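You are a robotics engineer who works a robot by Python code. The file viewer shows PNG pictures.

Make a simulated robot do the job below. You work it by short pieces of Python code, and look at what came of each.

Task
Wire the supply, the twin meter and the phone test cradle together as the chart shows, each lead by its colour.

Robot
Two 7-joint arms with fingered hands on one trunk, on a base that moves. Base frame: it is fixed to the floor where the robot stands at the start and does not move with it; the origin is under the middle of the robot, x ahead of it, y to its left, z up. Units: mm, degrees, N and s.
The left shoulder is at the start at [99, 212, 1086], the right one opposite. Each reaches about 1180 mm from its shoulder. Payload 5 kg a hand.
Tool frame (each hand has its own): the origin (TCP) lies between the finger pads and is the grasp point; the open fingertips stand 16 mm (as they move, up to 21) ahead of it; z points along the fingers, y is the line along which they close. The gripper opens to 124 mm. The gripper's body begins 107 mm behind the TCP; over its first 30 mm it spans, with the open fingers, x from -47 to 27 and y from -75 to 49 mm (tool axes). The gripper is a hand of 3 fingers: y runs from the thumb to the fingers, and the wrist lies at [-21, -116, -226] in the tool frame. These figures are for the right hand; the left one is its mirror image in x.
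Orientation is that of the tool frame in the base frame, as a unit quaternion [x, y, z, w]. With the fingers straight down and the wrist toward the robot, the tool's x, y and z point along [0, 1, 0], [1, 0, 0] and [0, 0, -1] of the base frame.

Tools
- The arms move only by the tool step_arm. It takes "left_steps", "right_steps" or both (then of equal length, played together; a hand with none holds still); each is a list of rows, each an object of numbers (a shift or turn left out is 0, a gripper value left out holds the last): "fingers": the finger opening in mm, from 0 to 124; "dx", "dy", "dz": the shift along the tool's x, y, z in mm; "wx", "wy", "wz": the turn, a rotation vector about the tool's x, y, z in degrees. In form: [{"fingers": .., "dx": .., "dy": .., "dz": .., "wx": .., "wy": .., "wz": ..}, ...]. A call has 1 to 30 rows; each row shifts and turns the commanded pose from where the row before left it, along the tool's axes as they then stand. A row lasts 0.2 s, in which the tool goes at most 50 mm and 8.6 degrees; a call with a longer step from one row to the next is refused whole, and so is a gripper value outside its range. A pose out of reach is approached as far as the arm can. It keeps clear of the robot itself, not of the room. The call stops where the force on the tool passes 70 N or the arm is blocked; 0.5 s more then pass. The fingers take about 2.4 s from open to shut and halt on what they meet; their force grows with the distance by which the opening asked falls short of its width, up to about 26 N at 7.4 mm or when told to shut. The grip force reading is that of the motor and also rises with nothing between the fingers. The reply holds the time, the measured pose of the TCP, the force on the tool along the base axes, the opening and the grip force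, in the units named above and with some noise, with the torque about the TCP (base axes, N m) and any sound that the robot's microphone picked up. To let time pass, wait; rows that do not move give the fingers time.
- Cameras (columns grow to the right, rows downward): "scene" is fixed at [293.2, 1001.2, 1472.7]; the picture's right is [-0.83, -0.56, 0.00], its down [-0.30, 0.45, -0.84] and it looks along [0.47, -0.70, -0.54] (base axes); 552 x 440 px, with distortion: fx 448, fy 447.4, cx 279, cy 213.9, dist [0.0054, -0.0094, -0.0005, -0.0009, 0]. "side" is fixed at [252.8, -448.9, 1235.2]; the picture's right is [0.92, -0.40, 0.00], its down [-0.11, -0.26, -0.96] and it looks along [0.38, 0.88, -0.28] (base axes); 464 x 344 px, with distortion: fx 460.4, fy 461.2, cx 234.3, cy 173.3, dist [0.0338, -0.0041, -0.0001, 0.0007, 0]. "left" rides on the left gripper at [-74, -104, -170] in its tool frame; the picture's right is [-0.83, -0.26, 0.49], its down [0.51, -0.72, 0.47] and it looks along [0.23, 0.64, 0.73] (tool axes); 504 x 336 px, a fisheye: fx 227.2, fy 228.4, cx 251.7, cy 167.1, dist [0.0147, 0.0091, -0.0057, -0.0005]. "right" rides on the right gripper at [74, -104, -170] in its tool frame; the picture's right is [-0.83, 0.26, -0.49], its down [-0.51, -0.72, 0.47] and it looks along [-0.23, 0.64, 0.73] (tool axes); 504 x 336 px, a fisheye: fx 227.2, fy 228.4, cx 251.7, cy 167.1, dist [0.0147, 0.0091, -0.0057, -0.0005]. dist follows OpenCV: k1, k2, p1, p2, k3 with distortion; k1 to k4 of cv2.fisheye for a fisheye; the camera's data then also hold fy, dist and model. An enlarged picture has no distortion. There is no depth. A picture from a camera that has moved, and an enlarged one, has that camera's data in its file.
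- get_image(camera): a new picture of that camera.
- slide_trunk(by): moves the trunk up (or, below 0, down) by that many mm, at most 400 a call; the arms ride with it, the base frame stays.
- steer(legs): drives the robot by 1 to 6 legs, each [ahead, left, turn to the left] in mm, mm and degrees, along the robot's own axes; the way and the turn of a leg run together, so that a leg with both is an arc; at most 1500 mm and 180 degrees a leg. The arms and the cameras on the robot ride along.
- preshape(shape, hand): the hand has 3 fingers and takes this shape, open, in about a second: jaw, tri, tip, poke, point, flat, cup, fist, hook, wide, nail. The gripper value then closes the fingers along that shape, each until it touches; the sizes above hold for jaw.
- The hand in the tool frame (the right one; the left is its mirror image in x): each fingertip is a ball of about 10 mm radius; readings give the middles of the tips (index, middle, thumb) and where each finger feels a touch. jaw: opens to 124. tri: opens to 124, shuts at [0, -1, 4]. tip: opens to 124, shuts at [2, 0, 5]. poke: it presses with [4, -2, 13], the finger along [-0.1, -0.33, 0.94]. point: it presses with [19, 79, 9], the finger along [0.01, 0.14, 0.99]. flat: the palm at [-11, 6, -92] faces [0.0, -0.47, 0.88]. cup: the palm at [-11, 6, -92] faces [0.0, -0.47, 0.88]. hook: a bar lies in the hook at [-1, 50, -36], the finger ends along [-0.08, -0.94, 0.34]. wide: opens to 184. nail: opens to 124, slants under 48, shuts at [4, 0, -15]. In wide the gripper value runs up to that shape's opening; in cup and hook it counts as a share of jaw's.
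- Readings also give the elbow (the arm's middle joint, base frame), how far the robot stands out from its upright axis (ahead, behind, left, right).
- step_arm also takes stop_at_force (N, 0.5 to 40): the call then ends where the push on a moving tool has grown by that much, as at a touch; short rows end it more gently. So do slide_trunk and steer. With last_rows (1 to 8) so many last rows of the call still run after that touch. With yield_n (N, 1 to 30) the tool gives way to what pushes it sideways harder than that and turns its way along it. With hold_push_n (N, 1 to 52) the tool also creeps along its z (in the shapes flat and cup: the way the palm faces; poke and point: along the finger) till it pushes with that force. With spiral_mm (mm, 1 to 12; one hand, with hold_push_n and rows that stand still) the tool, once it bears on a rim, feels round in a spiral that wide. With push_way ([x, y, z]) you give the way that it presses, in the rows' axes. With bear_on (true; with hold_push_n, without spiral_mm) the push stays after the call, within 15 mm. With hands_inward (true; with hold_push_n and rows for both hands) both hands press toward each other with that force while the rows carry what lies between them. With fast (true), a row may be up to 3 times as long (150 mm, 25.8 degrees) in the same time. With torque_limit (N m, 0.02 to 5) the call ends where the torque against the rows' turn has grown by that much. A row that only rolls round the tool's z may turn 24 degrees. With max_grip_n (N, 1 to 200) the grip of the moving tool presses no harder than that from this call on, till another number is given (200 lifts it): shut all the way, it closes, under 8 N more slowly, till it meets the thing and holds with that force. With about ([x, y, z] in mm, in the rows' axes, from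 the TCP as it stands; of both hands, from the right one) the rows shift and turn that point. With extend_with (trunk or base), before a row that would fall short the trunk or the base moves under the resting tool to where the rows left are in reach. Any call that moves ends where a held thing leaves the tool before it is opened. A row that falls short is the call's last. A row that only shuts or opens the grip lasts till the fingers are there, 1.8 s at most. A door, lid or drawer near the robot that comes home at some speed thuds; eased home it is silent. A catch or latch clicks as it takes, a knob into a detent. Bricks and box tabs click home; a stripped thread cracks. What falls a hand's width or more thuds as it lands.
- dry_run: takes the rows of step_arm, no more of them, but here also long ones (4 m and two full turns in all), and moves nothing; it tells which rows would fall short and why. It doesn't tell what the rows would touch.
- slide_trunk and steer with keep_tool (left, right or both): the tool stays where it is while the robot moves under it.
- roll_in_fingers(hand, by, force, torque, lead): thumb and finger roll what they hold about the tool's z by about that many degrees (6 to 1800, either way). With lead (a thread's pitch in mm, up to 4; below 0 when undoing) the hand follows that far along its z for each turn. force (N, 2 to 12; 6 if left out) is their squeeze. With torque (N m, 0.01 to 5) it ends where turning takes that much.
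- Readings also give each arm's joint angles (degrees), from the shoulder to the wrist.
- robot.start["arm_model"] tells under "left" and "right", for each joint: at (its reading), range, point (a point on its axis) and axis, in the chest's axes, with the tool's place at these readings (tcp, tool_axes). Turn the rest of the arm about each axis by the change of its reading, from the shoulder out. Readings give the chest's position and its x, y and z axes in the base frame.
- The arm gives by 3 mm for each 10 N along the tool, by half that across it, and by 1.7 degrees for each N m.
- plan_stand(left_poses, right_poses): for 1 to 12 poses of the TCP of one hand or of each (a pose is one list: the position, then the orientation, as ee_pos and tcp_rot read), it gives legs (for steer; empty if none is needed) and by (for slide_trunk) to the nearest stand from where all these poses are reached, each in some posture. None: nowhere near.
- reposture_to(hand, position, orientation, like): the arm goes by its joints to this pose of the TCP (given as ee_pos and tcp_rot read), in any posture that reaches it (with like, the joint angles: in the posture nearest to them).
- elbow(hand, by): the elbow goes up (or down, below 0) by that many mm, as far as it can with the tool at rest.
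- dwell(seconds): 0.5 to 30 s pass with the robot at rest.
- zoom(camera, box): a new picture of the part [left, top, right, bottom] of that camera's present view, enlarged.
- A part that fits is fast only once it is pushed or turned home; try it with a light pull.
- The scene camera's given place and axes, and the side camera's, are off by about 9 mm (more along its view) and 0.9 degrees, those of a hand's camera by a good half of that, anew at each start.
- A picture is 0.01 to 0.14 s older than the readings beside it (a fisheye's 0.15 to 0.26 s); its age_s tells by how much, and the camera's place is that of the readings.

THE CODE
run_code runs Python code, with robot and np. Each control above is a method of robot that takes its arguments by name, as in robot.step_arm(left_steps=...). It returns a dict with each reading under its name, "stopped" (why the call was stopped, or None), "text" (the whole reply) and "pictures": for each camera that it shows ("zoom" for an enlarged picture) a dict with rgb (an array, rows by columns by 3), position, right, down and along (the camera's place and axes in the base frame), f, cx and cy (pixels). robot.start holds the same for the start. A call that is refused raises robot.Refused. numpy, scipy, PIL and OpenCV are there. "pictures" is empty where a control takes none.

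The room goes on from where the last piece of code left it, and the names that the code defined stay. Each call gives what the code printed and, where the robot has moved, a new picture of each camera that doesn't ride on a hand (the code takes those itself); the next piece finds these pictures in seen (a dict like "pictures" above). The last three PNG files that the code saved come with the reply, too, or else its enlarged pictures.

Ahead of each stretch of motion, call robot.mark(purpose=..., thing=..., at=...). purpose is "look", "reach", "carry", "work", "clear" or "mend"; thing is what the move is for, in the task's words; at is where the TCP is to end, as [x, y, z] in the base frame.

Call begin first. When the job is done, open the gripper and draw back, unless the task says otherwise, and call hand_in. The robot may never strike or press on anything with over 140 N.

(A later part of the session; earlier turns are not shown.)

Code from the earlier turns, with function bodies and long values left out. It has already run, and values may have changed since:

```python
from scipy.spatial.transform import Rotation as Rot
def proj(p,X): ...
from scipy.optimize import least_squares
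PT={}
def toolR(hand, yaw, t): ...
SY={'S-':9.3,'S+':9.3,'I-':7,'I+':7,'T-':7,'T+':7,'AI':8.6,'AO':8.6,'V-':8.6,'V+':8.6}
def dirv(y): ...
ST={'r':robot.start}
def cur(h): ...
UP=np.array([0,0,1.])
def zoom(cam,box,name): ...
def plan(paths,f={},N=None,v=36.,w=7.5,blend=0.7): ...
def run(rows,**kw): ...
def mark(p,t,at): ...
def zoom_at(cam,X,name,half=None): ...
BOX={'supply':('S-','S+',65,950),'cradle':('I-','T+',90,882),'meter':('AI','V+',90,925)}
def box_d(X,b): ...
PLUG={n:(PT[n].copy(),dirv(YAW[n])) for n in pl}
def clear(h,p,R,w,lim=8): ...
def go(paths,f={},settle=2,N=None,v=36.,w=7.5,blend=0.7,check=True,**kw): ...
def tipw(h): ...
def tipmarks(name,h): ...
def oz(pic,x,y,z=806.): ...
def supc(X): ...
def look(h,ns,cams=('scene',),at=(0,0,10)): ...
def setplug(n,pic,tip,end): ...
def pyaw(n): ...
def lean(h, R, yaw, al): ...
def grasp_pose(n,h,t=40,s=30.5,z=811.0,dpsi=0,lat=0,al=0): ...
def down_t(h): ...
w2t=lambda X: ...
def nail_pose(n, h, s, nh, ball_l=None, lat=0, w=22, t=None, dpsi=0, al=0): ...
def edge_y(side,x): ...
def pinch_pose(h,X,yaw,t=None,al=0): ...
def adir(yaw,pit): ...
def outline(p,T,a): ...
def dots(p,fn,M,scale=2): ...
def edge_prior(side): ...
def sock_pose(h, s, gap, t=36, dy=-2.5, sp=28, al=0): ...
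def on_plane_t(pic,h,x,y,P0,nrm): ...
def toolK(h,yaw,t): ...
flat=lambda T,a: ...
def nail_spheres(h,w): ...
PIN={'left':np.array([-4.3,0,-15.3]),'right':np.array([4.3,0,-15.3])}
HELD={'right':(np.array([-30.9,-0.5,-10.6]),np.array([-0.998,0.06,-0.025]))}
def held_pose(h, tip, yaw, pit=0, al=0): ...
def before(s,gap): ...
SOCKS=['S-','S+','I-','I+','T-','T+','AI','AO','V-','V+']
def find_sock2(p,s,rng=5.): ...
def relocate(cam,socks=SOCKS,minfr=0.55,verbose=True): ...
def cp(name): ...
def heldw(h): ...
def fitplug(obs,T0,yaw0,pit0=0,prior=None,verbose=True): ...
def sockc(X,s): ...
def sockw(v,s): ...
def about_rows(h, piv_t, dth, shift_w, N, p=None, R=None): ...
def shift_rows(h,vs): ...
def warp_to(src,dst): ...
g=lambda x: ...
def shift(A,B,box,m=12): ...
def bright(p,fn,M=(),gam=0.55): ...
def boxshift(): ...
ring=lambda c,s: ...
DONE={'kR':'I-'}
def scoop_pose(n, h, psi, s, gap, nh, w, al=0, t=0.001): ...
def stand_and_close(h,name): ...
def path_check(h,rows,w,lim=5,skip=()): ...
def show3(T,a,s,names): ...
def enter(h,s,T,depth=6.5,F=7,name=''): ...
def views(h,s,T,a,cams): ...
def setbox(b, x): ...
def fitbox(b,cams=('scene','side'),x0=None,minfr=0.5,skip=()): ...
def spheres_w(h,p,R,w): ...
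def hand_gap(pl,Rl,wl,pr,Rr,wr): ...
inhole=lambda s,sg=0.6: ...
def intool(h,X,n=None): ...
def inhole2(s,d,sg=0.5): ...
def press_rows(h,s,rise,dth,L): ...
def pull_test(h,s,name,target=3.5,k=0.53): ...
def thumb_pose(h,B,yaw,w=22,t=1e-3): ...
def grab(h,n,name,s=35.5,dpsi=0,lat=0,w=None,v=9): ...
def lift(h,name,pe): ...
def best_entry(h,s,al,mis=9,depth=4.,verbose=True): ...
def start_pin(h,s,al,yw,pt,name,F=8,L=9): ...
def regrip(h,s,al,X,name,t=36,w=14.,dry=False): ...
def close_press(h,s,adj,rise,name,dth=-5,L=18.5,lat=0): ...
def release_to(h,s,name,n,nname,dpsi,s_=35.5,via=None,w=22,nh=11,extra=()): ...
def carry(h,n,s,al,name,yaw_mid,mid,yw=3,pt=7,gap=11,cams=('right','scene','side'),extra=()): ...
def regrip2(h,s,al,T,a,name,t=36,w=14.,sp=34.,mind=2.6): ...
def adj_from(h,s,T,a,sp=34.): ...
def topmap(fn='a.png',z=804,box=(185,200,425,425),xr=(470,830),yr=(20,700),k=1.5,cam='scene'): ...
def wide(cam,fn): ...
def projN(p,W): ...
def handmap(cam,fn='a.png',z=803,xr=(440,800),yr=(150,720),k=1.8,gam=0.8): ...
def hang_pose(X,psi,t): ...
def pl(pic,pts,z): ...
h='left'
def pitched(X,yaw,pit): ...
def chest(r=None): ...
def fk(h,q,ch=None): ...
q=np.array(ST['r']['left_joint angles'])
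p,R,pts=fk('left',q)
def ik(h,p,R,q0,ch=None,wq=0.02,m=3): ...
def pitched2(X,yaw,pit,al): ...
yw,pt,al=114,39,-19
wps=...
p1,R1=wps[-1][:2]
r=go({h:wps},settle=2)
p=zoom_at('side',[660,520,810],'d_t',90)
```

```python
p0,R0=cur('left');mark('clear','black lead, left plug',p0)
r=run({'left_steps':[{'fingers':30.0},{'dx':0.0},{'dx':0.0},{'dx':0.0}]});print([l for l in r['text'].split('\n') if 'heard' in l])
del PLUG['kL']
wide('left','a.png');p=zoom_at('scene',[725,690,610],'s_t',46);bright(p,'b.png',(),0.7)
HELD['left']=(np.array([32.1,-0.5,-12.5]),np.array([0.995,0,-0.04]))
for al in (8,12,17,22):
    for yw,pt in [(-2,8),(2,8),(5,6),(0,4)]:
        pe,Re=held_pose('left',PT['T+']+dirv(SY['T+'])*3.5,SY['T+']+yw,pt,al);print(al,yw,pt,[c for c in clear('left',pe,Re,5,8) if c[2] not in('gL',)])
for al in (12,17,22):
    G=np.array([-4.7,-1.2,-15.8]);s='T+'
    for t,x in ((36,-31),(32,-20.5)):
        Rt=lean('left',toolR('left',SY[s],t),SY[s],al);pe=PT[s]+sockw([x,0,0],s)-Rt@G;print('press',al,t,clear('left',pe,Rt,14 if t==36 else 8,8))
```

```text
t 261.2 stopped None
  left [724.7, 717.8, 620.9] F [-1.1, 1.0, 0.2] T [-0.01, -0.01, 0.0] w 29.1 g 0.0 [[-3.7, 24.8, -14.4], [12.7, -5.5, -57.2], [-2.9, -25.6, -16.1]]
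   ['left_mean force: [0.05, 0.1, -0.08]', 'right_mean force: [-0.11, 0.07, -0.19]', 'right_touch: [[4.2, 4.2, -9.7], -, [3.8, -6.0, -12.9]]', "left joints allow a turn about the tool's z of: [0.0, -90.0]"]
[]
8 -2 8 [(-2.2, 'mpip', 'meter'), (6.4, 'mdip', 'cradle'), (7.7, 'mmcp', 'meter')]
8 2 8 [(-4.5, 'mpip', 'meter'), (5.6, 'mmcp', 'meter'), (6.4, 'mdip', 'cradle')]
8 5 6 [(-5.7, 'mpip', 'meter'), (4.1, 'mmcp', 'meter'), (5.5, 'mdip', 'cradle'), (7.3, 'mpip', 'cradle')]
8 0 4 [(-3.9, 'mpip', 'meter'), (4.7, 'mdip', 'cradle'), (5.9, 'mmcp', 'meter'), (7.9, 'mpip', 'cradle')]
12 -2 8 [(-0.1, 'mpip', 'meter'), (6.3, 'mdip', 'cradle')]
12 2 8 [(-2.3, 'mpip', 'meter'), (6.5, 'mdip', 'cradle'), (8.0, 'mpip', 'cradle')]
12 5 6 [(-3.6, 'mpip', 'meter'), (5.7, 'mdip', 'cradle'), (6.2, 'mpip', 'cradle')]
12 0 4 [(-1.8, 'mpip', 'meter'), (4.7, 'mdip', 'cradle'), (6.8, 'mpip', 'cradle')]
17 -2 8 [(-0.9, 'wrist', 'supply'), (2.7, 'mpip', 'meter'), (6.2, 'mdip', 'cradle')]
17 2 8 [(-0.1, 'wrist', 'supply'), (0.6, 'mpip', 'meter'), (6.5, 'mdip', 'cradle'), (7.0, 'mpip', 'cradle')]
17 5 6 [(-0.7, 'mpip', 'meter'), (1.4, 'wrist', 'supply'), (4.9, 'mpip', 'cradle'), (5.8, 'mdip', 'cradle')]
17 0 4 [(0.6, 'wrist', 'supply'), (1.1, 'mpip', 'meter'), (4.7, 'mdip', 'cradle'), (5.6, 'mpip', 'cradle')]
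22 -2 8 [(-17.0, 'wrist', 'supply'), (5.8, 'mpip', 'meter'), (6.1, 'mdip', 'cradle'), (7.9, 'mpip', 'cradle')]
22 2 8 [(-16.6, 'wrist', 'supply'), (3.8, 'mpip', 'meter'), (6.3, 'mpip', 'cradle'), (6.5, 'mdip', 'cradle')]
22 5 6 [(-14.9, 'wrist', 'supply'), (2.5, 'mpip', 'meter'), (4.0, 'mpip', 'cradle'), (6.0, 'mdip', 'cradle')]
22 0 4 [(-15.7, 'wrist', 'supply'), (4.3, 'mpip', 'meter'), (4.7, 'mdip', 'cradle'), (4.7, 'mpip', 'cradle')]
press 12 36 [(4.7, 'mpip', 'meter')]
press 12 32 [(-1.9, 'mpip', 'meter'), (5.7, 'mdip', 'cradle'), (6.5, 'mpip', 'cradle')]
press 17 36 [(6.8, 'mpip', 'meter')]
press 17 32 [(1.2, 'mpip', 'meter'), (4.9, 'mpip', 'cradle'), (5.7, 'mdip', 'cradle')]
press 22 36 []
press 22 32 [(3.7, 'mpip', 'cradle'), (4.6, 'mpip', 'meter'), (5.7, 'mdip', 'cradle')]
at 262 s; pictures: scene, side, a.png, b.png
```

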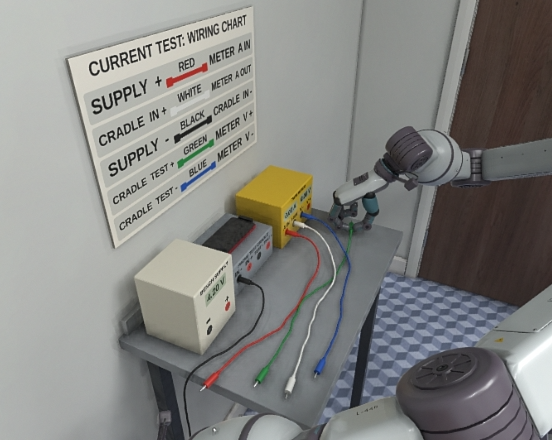

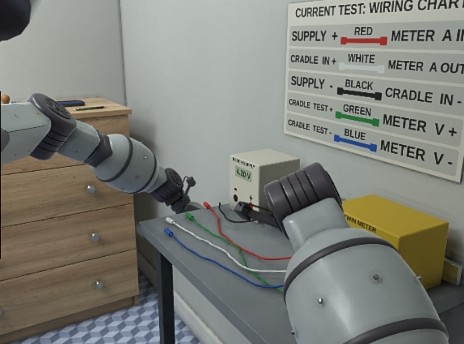

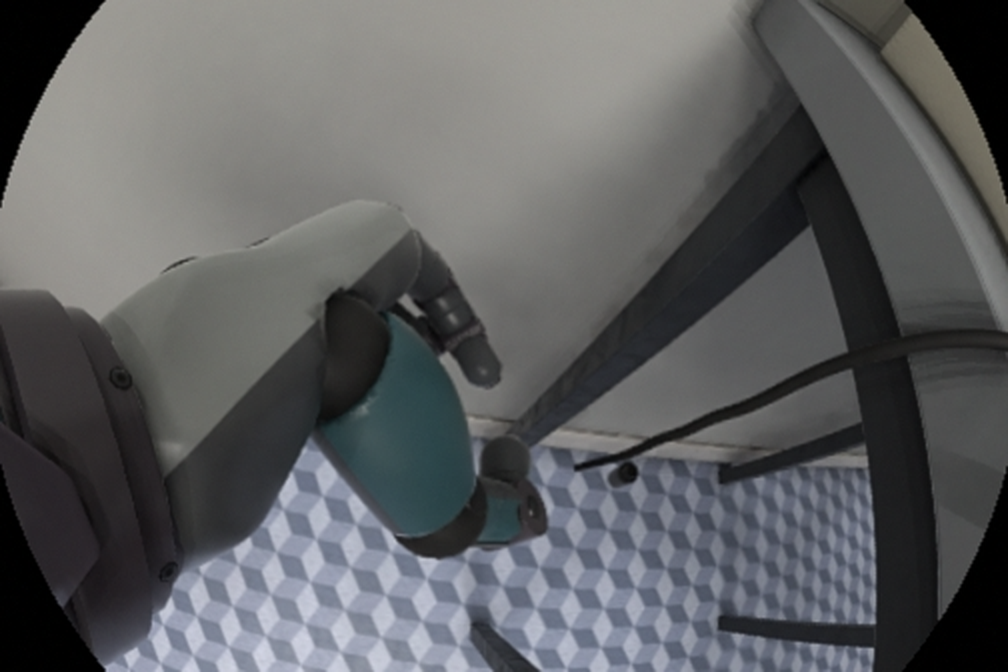

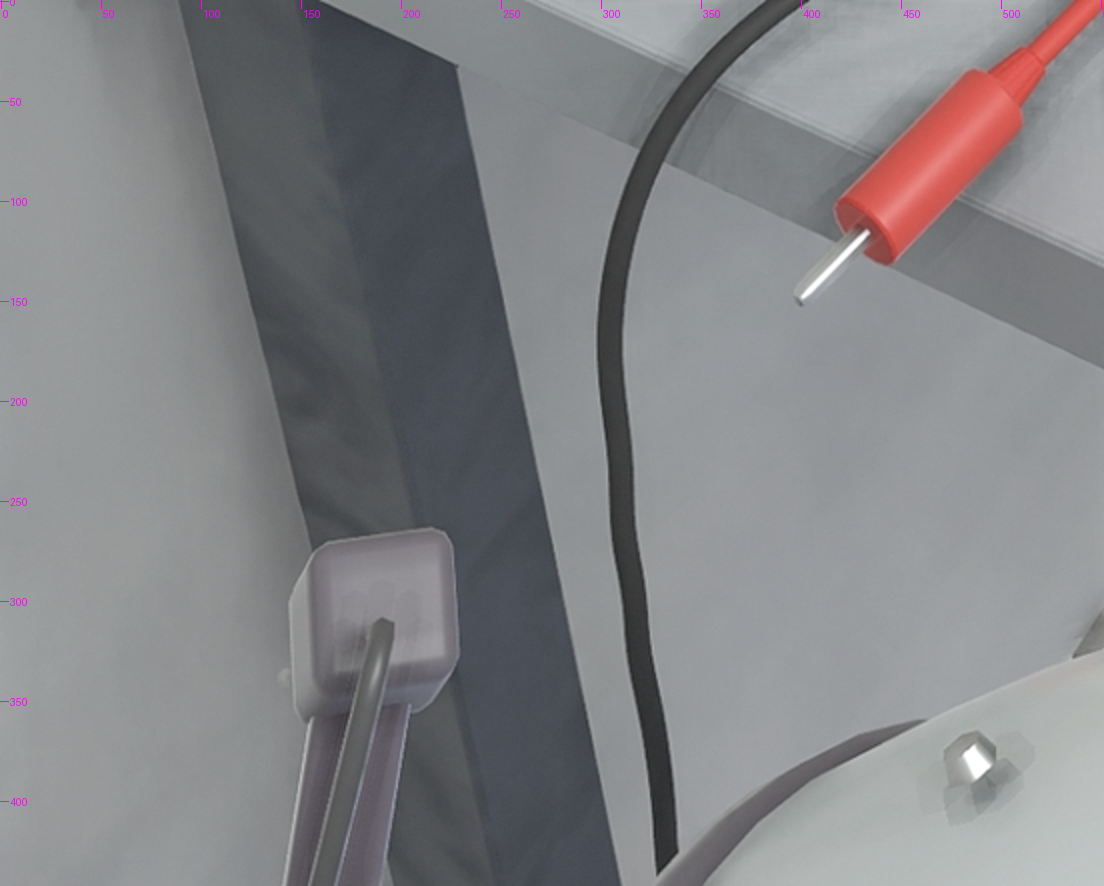

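```python
import time;time.sleep(2.5)
wide('left','a.png');p=zoom('left',[275,190,355,270],'l_t');bright(p,'b.png',(),0.7)
```

```text
at 265 s; pictures: a.png, b.png
```

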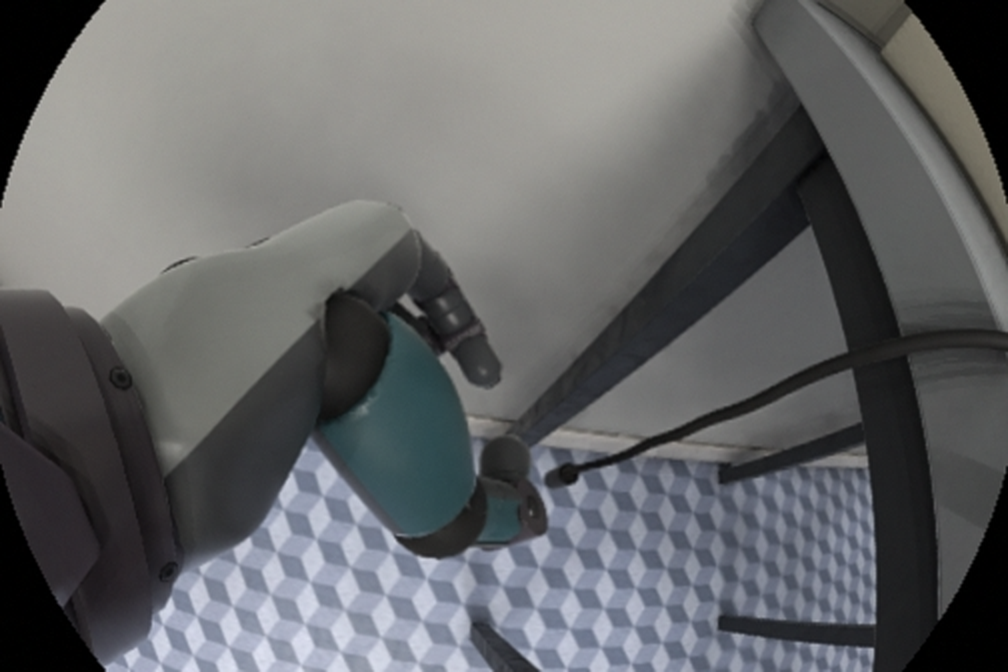

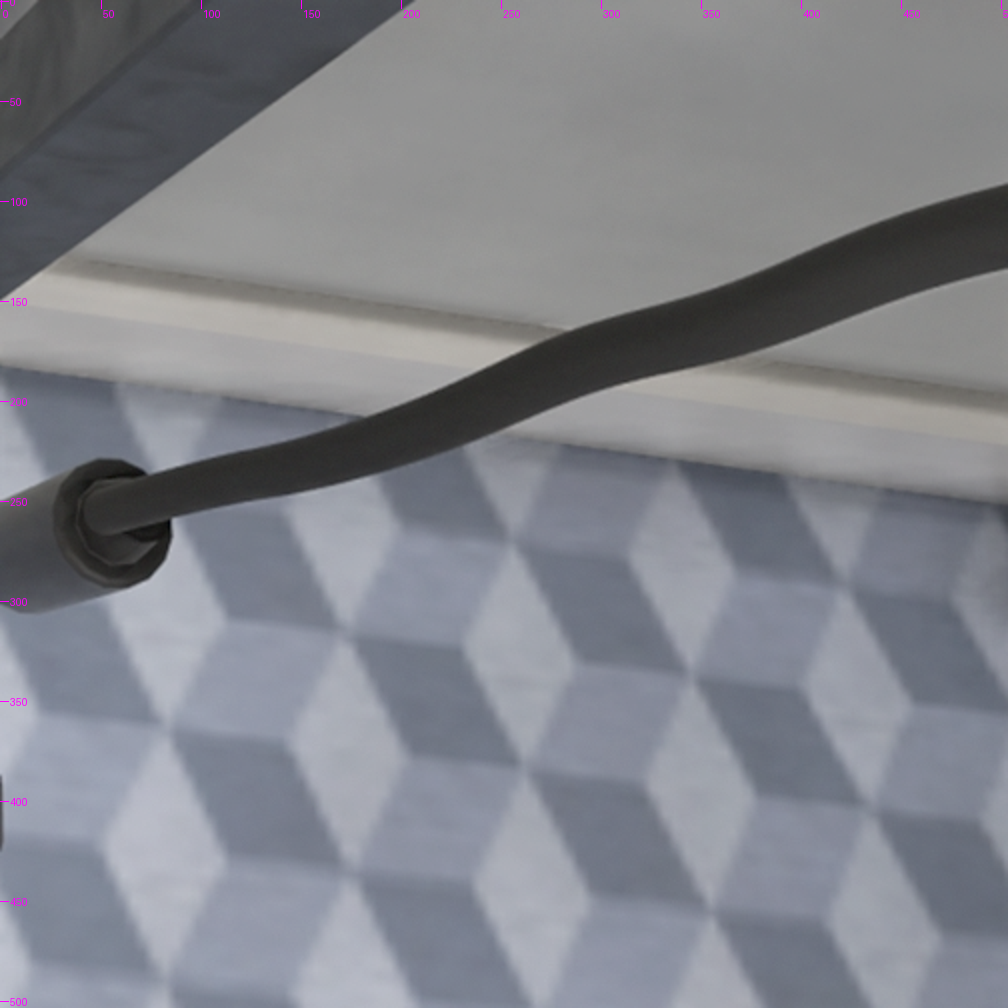

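```python
def fk2(h,q,ch=None):
    m=robot.start['arm_model'][h];c,C=ch or chest();R=np.eye(3);t=np.zeros(3);pts=[];ax=[]
    for i in range(7):
        P=np.array(m['point'][i]);A=np.array(m['axis'][i]);A=A/np.linalg.norm(A);pts.append(c+C@(R@P+t));ax.append(C@R@A)
        Ri=Rot.from_rotvec(A*np.radians(q[i]-m['at'][i])).as_matrix();t=t+R@(P-Ri@P);R=R@Ri
    return c+C@(R@np.array(m['tcp'])+t),C@R@np.array(m['tool_axes']).T,np.array(pts),np.array(ax)
q=np.array(ST['r']['left_joint angles']);p,R,pts,ax=fk2('left',q)
Wc=p+R@[21,-116,-226];print(Wc,'pt5 rel',(pts[5]-Wc),(pts[5]-Wc)@ax[5],'pt6',R.T@(pts[6]-p),R.T@ax[6],ax[4:])
def circ(C,a,r,n=36):
    u=np.cross(a,UP);u/=np.linalg.norm(u);v=np.cross(a,u);return [C+r*(np.cos(t)*u+np.sin(t)*v) for t in np.linspace(0,2*np.pi,n,endpoint=False)]
pz=zoom_at('side',Wc,'d_t',50);c=cp('d_t')
M=[proj(c,X) for L,r_ in ((45,42),(-45,42)) for X in circ(Wc+ax[5]*L,ax[5],r_)]+[proj(c,Wc)]
bright(pz,'a.png',M,0.7)
```

```text
[608.04 837.49 812.93] pt5 rel [ 0.06 -0.08 -0.66] -0.3260064483008197 pt6 [  21.32  -82.68 -181.58] [-0.  -0.6 -0.8] [[-0.76 -0.34  0.56]
 [ 0.65 -0.44  0.62]
 [-0.54  0.3   0.79]]
at 265 s; pictures: a.png
```

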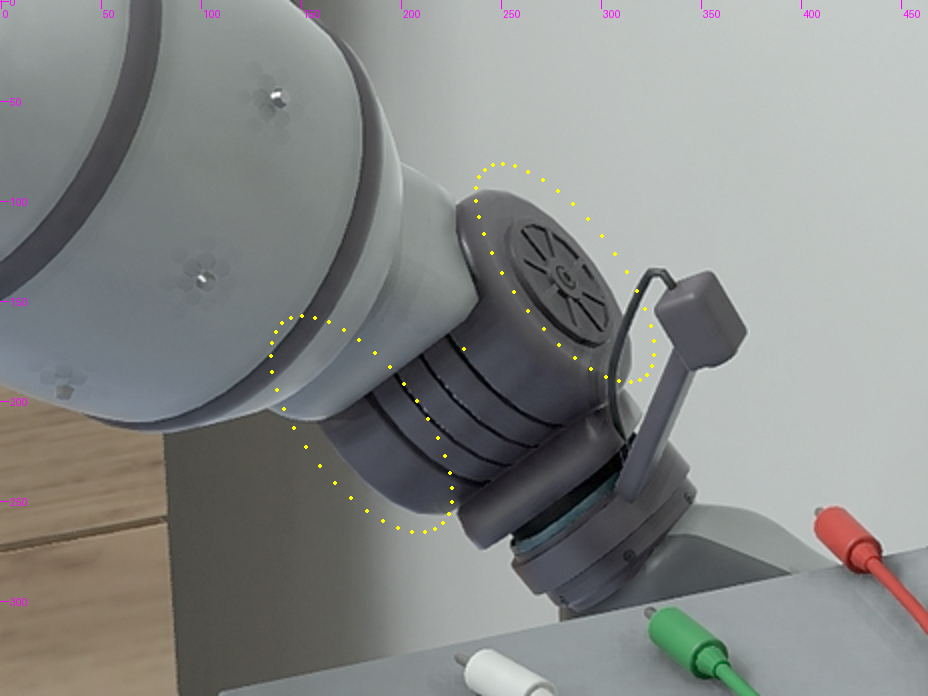

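```python
PLUG['rL']=(np.array([667,668,806.]),dirv(88))
h='left';ph,Rh=nail_pose('gL',h,36,11,w=19.5,dpsi=-5,lat=2.5)
wps=[(*pitched2([712,768,700],105,24,-11),26),(*pitched2([660,738,850],95,6,-3),36),(ph+[4,25,42],Rh,30),(ph,Rh,12)]
rows=plan({h:wps});path_check(h,rows,20,4);print(len(rows['left_steps']))
mark('reach','green lead, left plug',ph)
r=go({h:wps},f={h:{5:19.5}},settle=3)
if r:
    relocate('left',socks=[x for x in SOCKS if x not in DONE.values()])
    look('left',['gL','wL'],('side','scene'),at=(0,0,5));print(r['left_joint angles'])
```

```text
19
t 269.1 stopped None
  left [599.1, 575.1, 808.4] F [-0.6, 0.2, 0.0] T [0.01, 0.04, -0.01] w 19.5 g 0.0 [[-4.5, 20.1, -15.5], [12.3, -4.3, -57.5], [-3.4, -19.7, -16.5]]
   ['left_mean force: [-0.13, -0.18, -0.28]', 'right_mean force: [0.11, 0.07, -0.32]', 'right_touch: [[4.5, 4.1, -10.0], -, [4.3, -5.8, -12.7]]', "left joints allow a turn about the tool's z of: [180.0, -150.0]"]
left [('S+', [-1.4, -0.6], np.float64(1.0)), ('I+', [-1.3, -0.4], np.float64(1.0)), ('T-', [-1.3, -0.4], np.float64(1.0))] -> [-0.87  0.64 -0.54 -0.01 -0.08  0.02] res 0.4
Traceback (most recent call last):
  File "code159", line 9, in <module>
    look('left',['gL','wL'],('side','scene'),at=(0,0,5));print(r['left_joint angles'])
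    ~~~~^^^^^^^^^^^^^^^^^^^^^^^^^^^^^^^^^^^^^^^^^^^^^^^^
  File "code25", line 11, in look
    n=LET[cam]+'_t';p=zoom_at(cam,X,n,50 if cam==h else None);grid(p,next(fn),marks=plugmarks(n,ns)+tipmarks(n,h))
                                                                                                    ~~~~~~~~^^^^^
  File "code22", line 16, in tipmarks
    def tipmarks(name,h): return sum([circ(cp(name),X) for X in tipw(h)[::2]],[])
                                      ~~~~^^^^^^^^^^^^
TypeError: circ() missing 1 required positional argument: 'r'
at 269 s; pictures: scene, side, 1192_zoom.png, 1193_zoom.png, 1194_zoom.png
```

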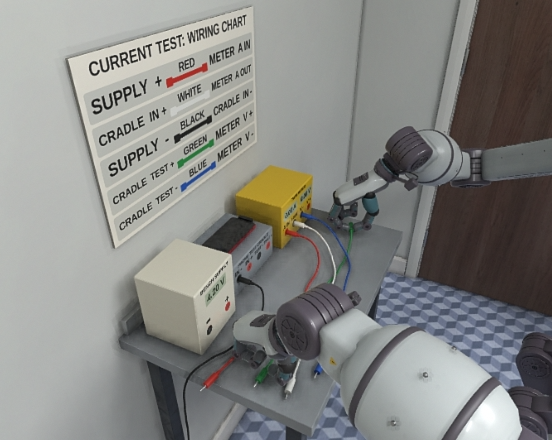

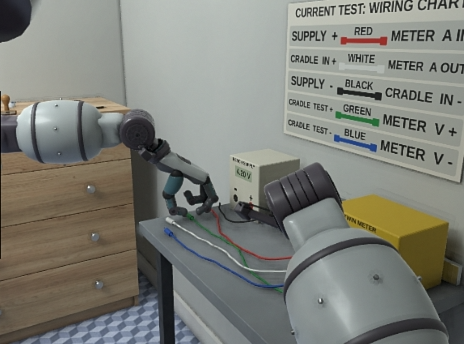

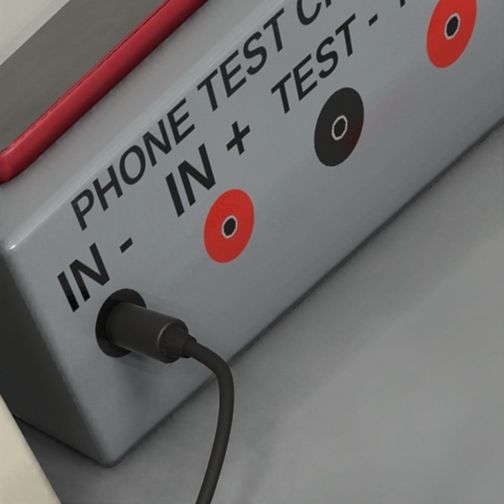

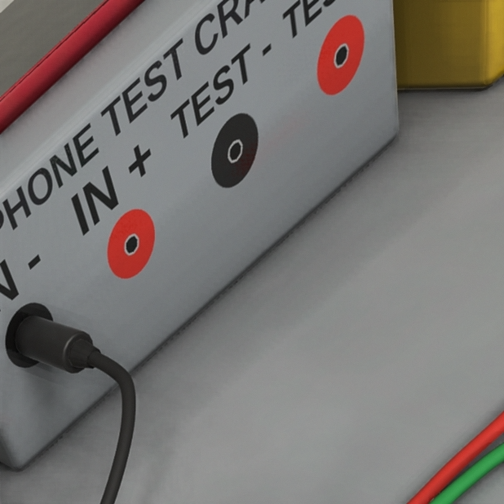

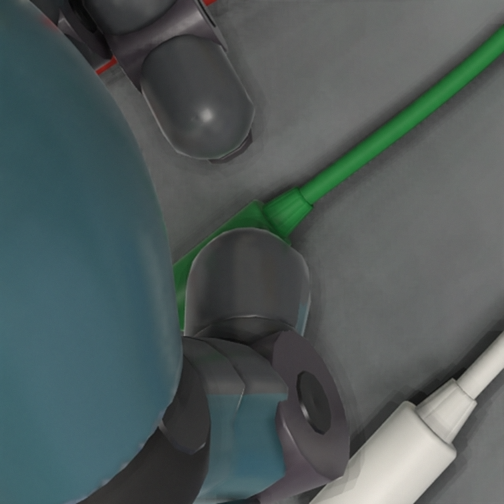

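```python
ring3=circ
def circ(c,X,r_=10):
    d=X-c['position'];d/=np.linalg.norm(d);return [proj(c,Y) for Y in ring3(X,d,r_,12)]
look('left',['gL','wL'],('side','scene'),at=(0,0,5));print(ST['r']['left_joint angles'],ST['r']['left_elbow'])
```

```text
[-21.9, 77.8, 56.3, 114.8, 77.1, -53.7, 10.6] [46.8, 682.6, 1031.0]
at 269 s; pictures: a.png, b.png, c.png
```

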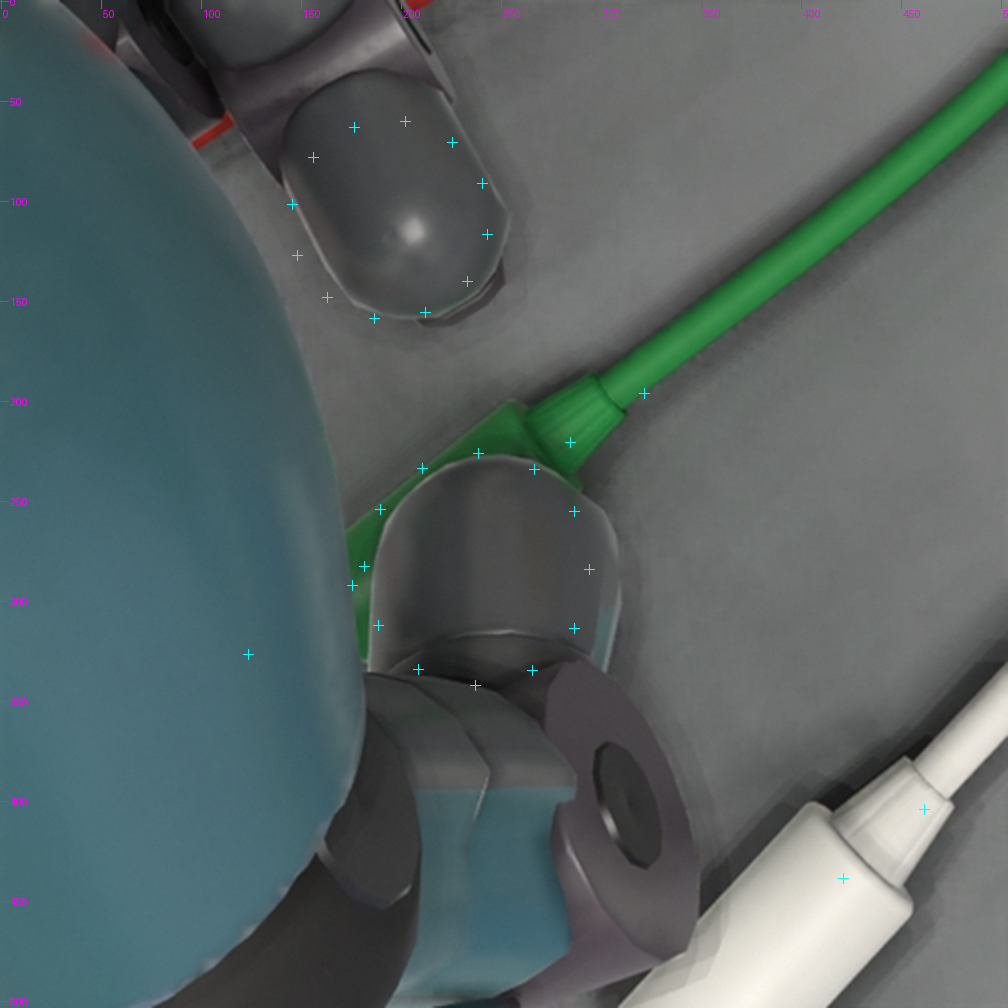

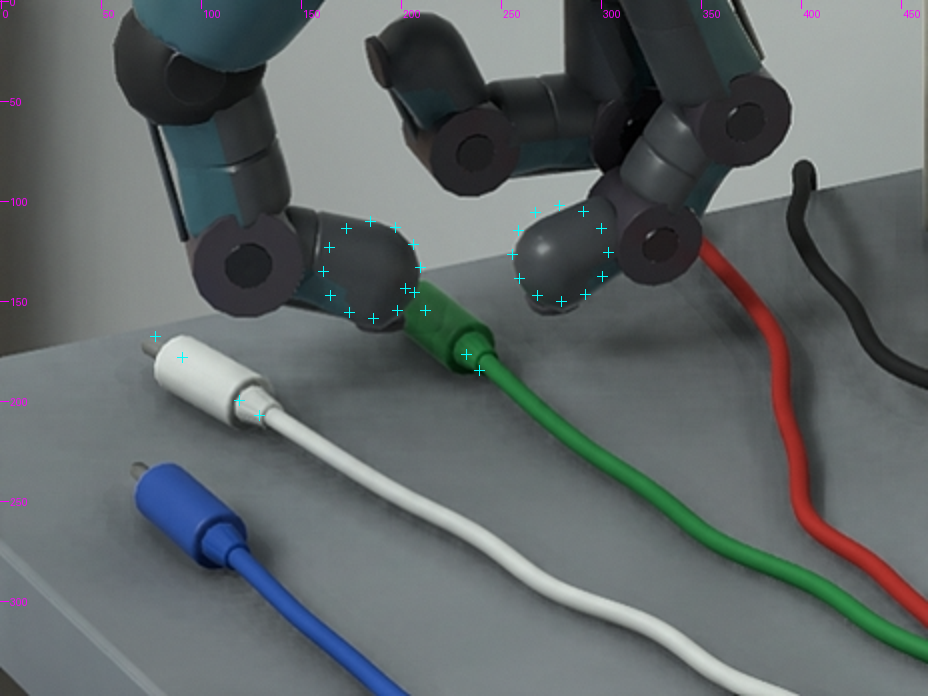

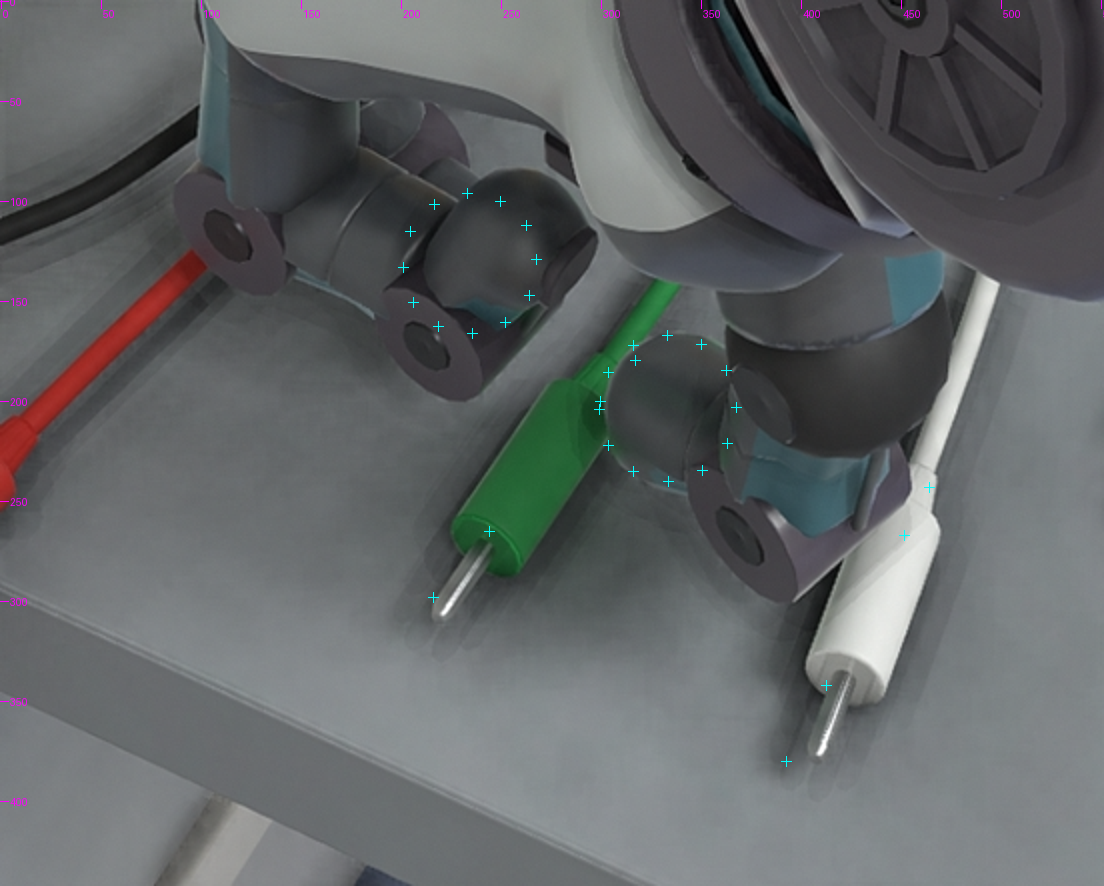

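```python
obs=[('l_t','e',400,487),('l_t','e',490,416),('l_t',49.7,611,394,0.4),('s_t',0,438,618,0.4),('s_t',13.5,488,544,0.4),('s_t','e',480,484),('s_t','e',540,402),('s_t','e',545,523),('s_t','e',590,458),('d_t',49.7,489,361,0.8),('d_t','e',450,300,0.5)]
PLUG['gL']=fitplug(obs,PLUG['gL'][0],92,prior=flat)
obs=[('l_t','e',730,885),('l_t','e',790,820),('l_t','e',850,975),('l_t','e',895,928),('l_t',49.7,930,778,0.4),('s_t',0,817,759,0.4),('s_t',13.5,846,676,0.4),('s_t','e',818,620),('s_t','e',900,650),('s_t','e',930,565),('d_t',49.7,270,417,0.8)]
PLUG['wL']=fitplug(obs,PLUG['wL'][0],98,prior=flat)
for lat,w in ((1.5,19.5),(2.5,19.5),(2,17)):
    pg,Rg=nail_pose('gL','left',36.5,0,w=w,dpsi=-6,lat=lat);print(lat,w,pg,[c for c in clear('left',pg,Rg,w,5) if c[2]!='table'])
print(intool('left',PLUG['gL'][0]-PLUG['gL'][1]*36.5), cur('left')[1].T@(PLUG['gL'][0]-PLUG['gL'][1]*36.5-cur('left')[0]))
```

```text
tip [594.91 609.82 805.64] yaw 94.7 pitch 0.0 sd [0.32 0.26 0.28 0.6  0.51]
  res l/e:[-0.5] l/e:[-0.5] l/49.7:[1.0, -0.6] s/0:[-0.5, -0.5] s/13.5:[-1.0, 0.7] s/e:[0.5] s/e:[-0.5] s/e:[-1.3] s/e:[-1.1] d/49.7:[-0.4, 0.7] d/e:[-0.4]
tip [537.36 598.57 805.63] yaw 104.0 pitch -0.0 sd [0.29 0.26 0.28 0.52 0.51]
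  res l/e:[0.2] l/e:[0.7] l/e:[1.3] l/e:[1.3] l/49.7:[0.2, 0.3] s/0:[-1.1, -0.6] s/13.5:[-0.3, 0.5] s/e:[3.1] s/e:[0.8] s/e:[-0.3] d/49.7:[0.3, 0.4]
1.5 19.5 [599.53 577.71 797.9 ] [(1.4, 'tip', 'wL'), (2.9, 'tb', 'gL'), (4.3, 'tnail', 'gL')]
2.5 19.5 [600.53 577.69 797.9 ] [(2.0, 'tb', 'gL'), (2.0, 'tip', 'wL'), (3.3, 'tnail', 'gL')]
2 17 [600.03 577.7  797.9 ] [(1.3, 'tb', 'gL'), (2.4, 'tip', 'wL'), (2.6, 'tnail', 'gL')]
[-1.76 -1.01  2.78] [-1.76 -1.01  2.78]
at 269 s; pictures: none, as the robot has not moved
```

```python
r=grab('left','gL','green lead, left plug',36.3,-6,2.0)
print(r.get('left_touch'))
p,R=cur('left');T,a=PLUG['gL'];print(R.T@(T-p),R.T@a)
relocate('left',socks=[x for x in SOCKS if x not in DONE.values()])
look('left',['gL'],('side','scene'),at=(5,0,-10))
```

```text
t 270.2 stopped None
  left [600.0, 578.2, 797.7] F [0.5, 0.6, 0.9] T [-0.03, 0.05, 0.0] w 19.5 g 0.1 [[-4.5, 20.1, -15.5], [12.3, -4.3, -57.5], [-3.4, -19.7, -16.5]]
   ['right_touch: [[4.3, 4.5, -9.9], -, [4.1, -6.2, -13.1]]', "left joints allow a turn about the tool's z of: [190.0, -140.0]"]
t 271.4 stopped None
  left [600.4, 578.4, 794.5] F [2.1, 0.3, 4.2] T [-0.04, -0.05, 0.01] w 19.6 g 0.0 [[-5.2, 19.1, -15.0], [12.3, -4.3, -57.5], [-2.8, -21.6, -15.8]]
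   ['left_mean force: [0.6, 0.49, 1.74]', 'left_touch: [[-10.3, 13.4, -5.2], -, -]', 'right_mean force: [0.06, -0.05, -0.09]', 'right_touch: [[4.4, 3.8, -10.2], -, [3.7, -6.4, -13.3]]', "left joints allow a turn about the tool's z of: [190.0, -140.0]"]
  stand z 794.5
t 272.9 stopped None
  left [599.3, 579.8, 794.6] F [0.3, 0.2, 2.6] T [-0.02, -0.04, 0.0] w 8.0 g 4.7 [[-6.2, 11.4, -15.1], [13.4, -4.8, -63.9], [-3.1, -14.6, -17.0]]
   ['left_mean force: [0.62, 0.51, 1.79]', 'left_touch: [[-7.7, 9.3, -9.7], -, [-3.1, -7.1, -14.8]]', 'right_mean force: [-0.18, 0.04, 0.01]', 'right_touch: [[4.4, 3.6, -9.7], -, [3.5, -6.3, -12.6]]', "left joints allow a turn about the tool's z of: [190.0, -140.0]"]
[[-7.7, 9.3, -9.7], None, [-3.1, -7.1, -14.8]]
[ 29.94  -4.93 -11.03] [ 1.  -0.1 -0. ]
left [('S+', [0.3, 0.6], np.float64(1.0)), ('I+', [1.0, 0.6], np.float64(1.0))] -> [ 0.06  0.59 -0.62  0.02  0.09  0.07] res 0.2
at 273 s; pictures: scene, side, a.png, b.png, c.png
```

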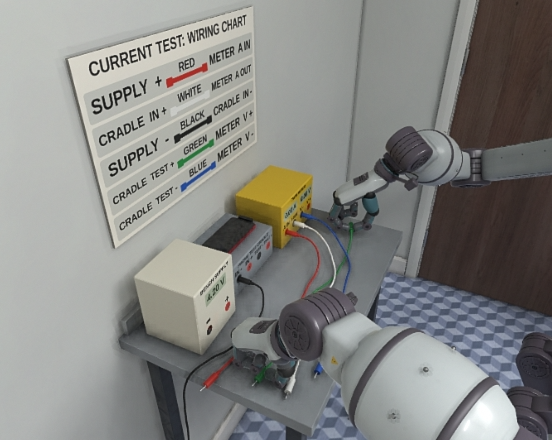

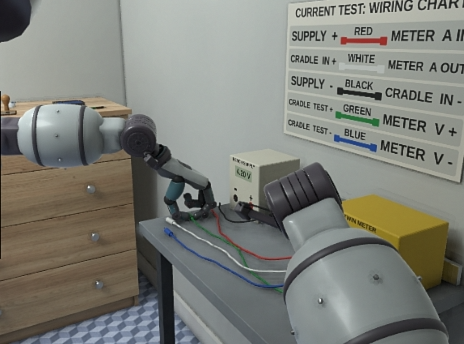

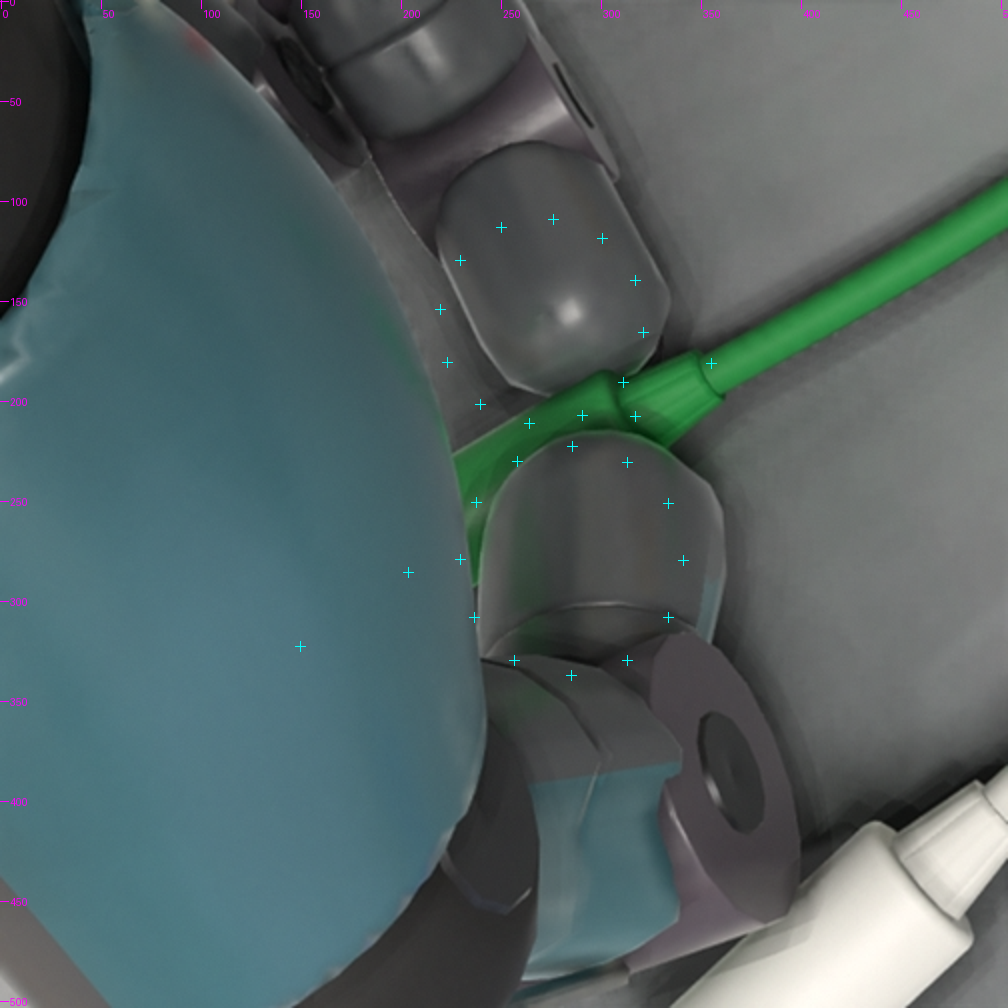

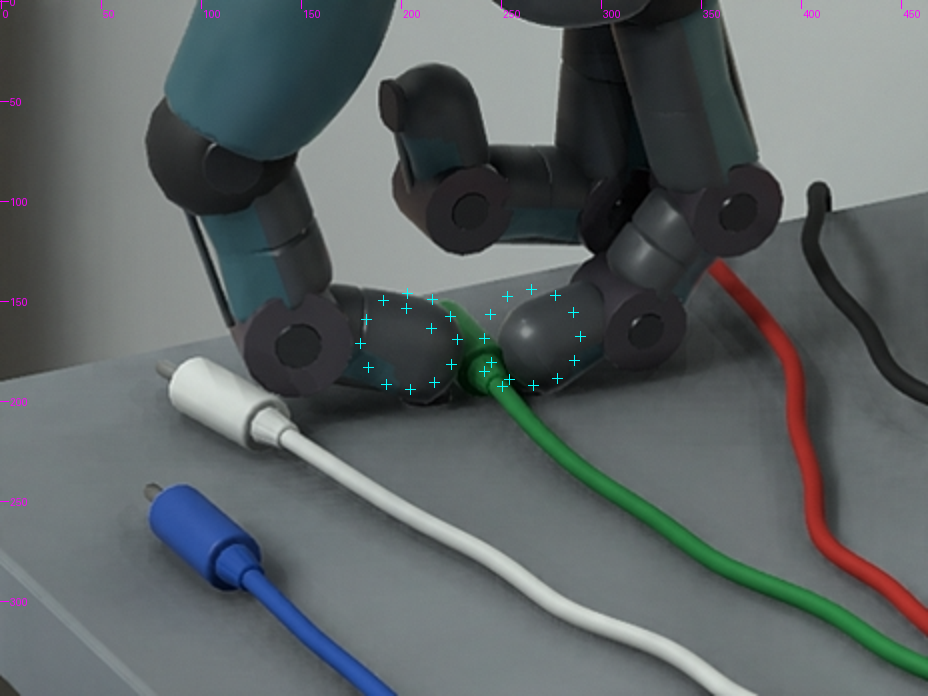

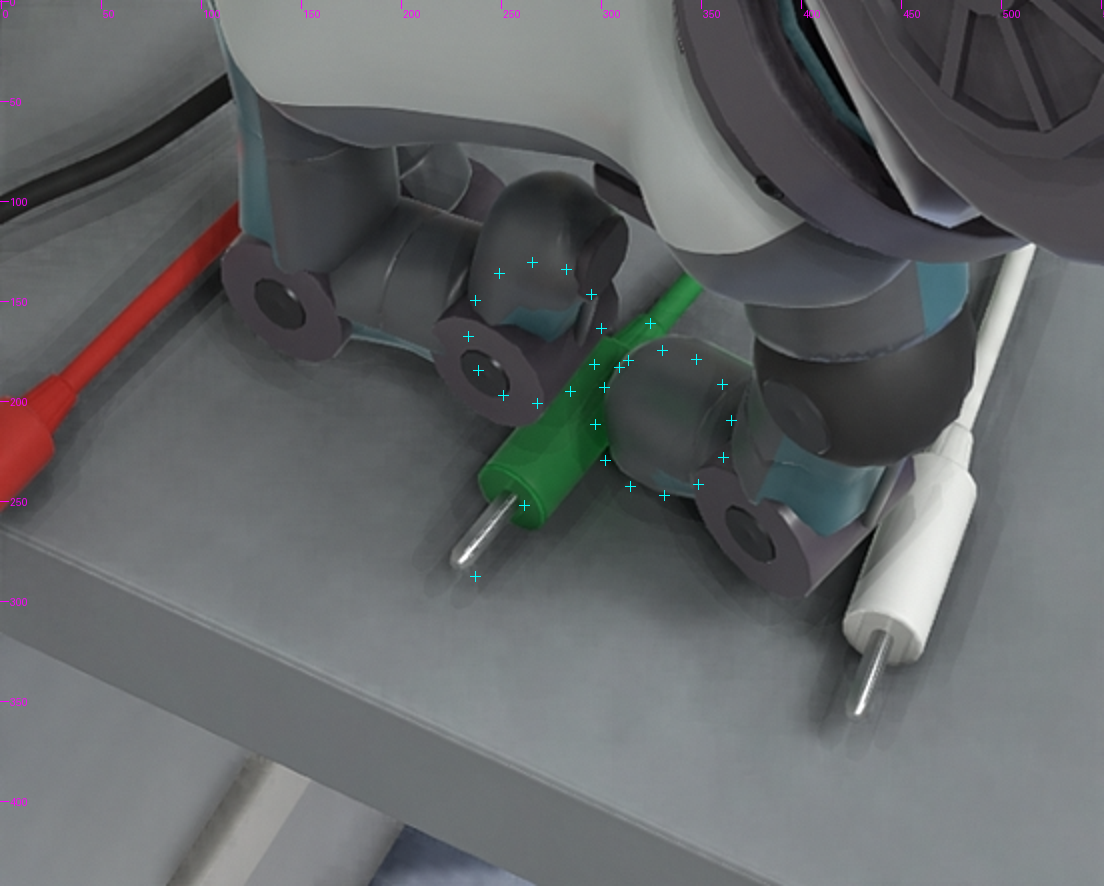

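```python
HELD['left']=(np.array([31.3,-1.5,-12.3]),np.array([1,-0.03,-0.03]))
pe,Re=held_pose('left',before('T+',14),SY['T+']-3,7,15);pr,Rr=held_pose('right',before('V+',11),SY['V+']+3,7,18)
ok=lift('left','green lead, both plugs',pe);print(ok,ST['r'].get('left_touch'))
wl=[(*held_pose('left',[622,530,900],70,2,0),30),(*held_pose('left',[672,405,915],38,2,5),34),(*held_pose('left',[722,308,868],12,5,12),26),(pe-dirv(SY['T+'])*13+[0,0,3],Re,18),(pe,Re,12)]
wr=[(*held_pose('right',[690,70,828],-52,0,2),8),(*held_pose('right',before('V+',0)+sockw([-52,-20,2],'V+'),-20,2,8),14),(pr-dirv(SY['V+'])*14+sockw([0,-3,0],'V+'),Rr,14),(pr,Rr,10)]
rows=plan({'left':wl,'right':wr});print(len(rows['left_steps']))
path_check('left',rows,5,6,skip=('gL',));path_check('right',rows,5,4,skip=('gR',))
def trace(h,rows):
    p,R=cur(h);out=[]
    for rw in rows[h+'_steps']:
        p=p+R@np.array([rw.get(k,0) for k in('dx','dy','dz')]);R=R@Rot.from_rotvec(np.radians([rw.get(k,0) for k in('wx','wy','wz')])).as_matrix();out.append((p,R))
    return out
tl,tr=trace('left',rows),trace('right',rows)
print(min(hand_gap(*a,5,*b,5) for a,b in zip(tl,tr)),[round(np.linalg.norm(a[0]-b[0])) for a,b in zip(tl,tr)])
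print(robot.dry_run(**rows)['text'][:300])
```

```text
t 273.9 stopped None
  left [601.6, 578.3, 814.7] F [0.4, 0.9, 0.0] T [-0.01, -0.02, 0.03] w 8.1 g 5.0 [[-6.2, 11.4, -15.1], [13.1, -3.9, -68.4], [-3.1, -14.6, -17.0]]
   ['left_touch: [[-5.6, 3.6, -13.1], -, [-2.8, -7.5, -14.9]]', 'right_touch: [[4.1, 3.8, -9.6], -, [4.1, -5.7, -12.8]]', "left joints allow a turn about the tool's z of: [190.0, -140.0]"]
True [[-5.6, 3.6, -13.1], None, [-2.8, -7.5, -14.9]]
17
(np.float64(104.7), 'pip', 'pip') [473, 457, 440, 422, 401, 377, 353, 329, 306, 282, 257, 233, 214, 205, 199, 196, 196]
every row is in reach
left fingertips at the last pose, as now bent (base frame): [[727.0, 285.0, 843.0], [740.0, 315.0, 893.0], [730.0, 311.0, 839.0]]
right fingertips at the last pose, as now bent (base frame): [[740.0, 102.0, 843.0], [758.0, 72.0, 894.0], [746.0, 78.0, 837.0]]
at 274 s; pictures: scene, side
```

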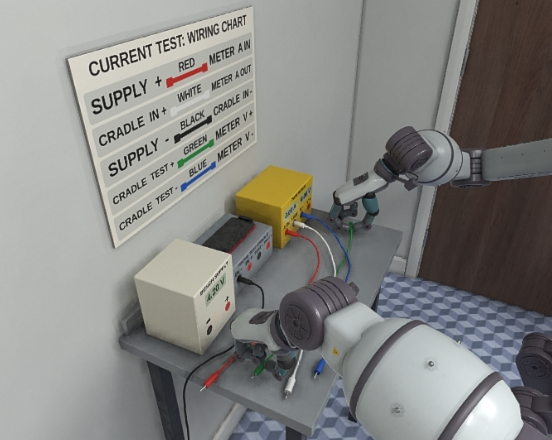

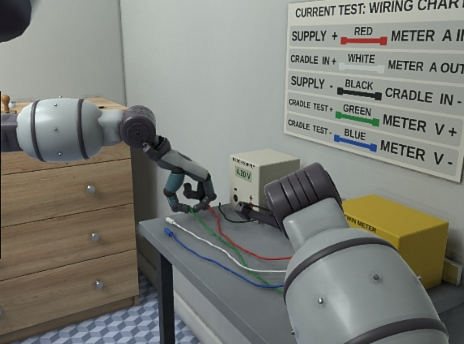

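```python
def arm_gap(h,q):
    p,R,pts,ax=fk2(h,q);Wc=pts[5];out=[]
    cyl=[X for L,r_ in ((-36,31),(0,31),(36,31)) for X in ring3(Wc+ax[5]*L,ax[5],r_,16)]
    fl=[X for L in (42,60) for X in ring3(Wc-ax[6]*L,ax[6],30,16)]
    for b in BOX:
        out.append((min(box_d(X,b) for X in cyl)-8,'wrist',b));out.append((min(box_d(X,b) for X in fl)-8,'flange',b))
        out.append((min(box_d(Wc+ax[4]*L,b)-r_ for L,r_ in ((60,42),(100,52),(130,60),(160,62),(200,55),(280,50))),'forearm',b))
    d,a,b=min(out);return round(d,1),a,b
q=np.array(ST['r']['left_joint angles']);print(arm_gap('left',q))
res=[]
for p,R in tl+[held_pose('left',PT['T+']+dirv(SY['T+'])*3.5,SY['T+']-3,7,17)]:
    q,e=ik('left',p,R,q);res.append(arm_gap('left',q))
print(res[-9:],q.round(),fk2('left',q)[2][3].round())
if min(x[0] for x in res[:-1])>8:
    r=go({'left':wl,'right':wr},f={'left':0},settle=3,max_grip_n=12);print(r.get('left_touch'),r['left_elbow'],arm_gap('left',r['left_joint angles']))
    T,a=heldw('left');print(sockc(T,'T+'));views('left','T+',T,a,('left','scene','side'))
```

```text
(np.float64(173.5), 'flange', 'supply')
[(np.float64(120.5), 'flange', 'supply'), (np.float64(98.6), 'flange', 'supply'), (np.float64(78.4), 'flange', 'supply'), (np.float64(63.4), 'flange', 'supply'), (np.float64(42.6), 'wrist', 'supply'), (np.float64(25.9), 'wrist', 'supply'), (np.float64(19.0), 'wrist', 'supply'), (np.float64(16.9), 'wrist', 'supply'), (np.float64(7.3), 'wrist', 'supply')] [-45. 117.  68.  89. 150. -57. -90.] [ 346.  621. 1112.]
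t 278.0 stopped None
  left [734.8, 292.7, 827.3] F [0.0, 0.3, 0.6] T [0.0, 0.01, 0.04] w 5.6 g 11.9 [[-6.7, 10.4, -14.2], [13.3, -2.5, -70.6], [-1.7, -14.5, -16.2]]
  right [748.6, 96.5, 827.2] F [0.1, 0.2, -0.4] T [0.01, -0.01, 0.02] w 3.2 g 12.1 [[7.0, 11.7, -14.3], [-12.9, -2.6, -71.5], [2.9, -13.9, -15.6]]
   ['left_mean force: [-0.19, -0.15, -0.29]', 'left_touch: [[-5.6, 4.6, -11.9], -, [-3.2, -6.5, -13.5]]', 'right_mean force: [0.34, 0.44, -0.22]', 'right_touch: [[4.6, 4.3, -8.6], -, [3.7, -6.0, -13.0]]', "left joints allow a turn about the tool's z of: [120.0, -50.0]", "right joints allow a turn about the tool's z of: [190.0, -140.0]"]
[[-5.6, 4.6, -11.9], None, [-3.2, -6.5, -13.5]] [337.0, 627.2, 1125.6] (np.float64(18.9), 'wrist', 'supply')
[-15.34  -0.05   2.04]
left [('I+', [1.4, -0.7], np.float64(1.0))] -> [-0.47 -0.82  0.55  0.13 -0.04  0.06] res 0.1
at 278 s; pictures: scene, side, a.png, b.png, c.png
```

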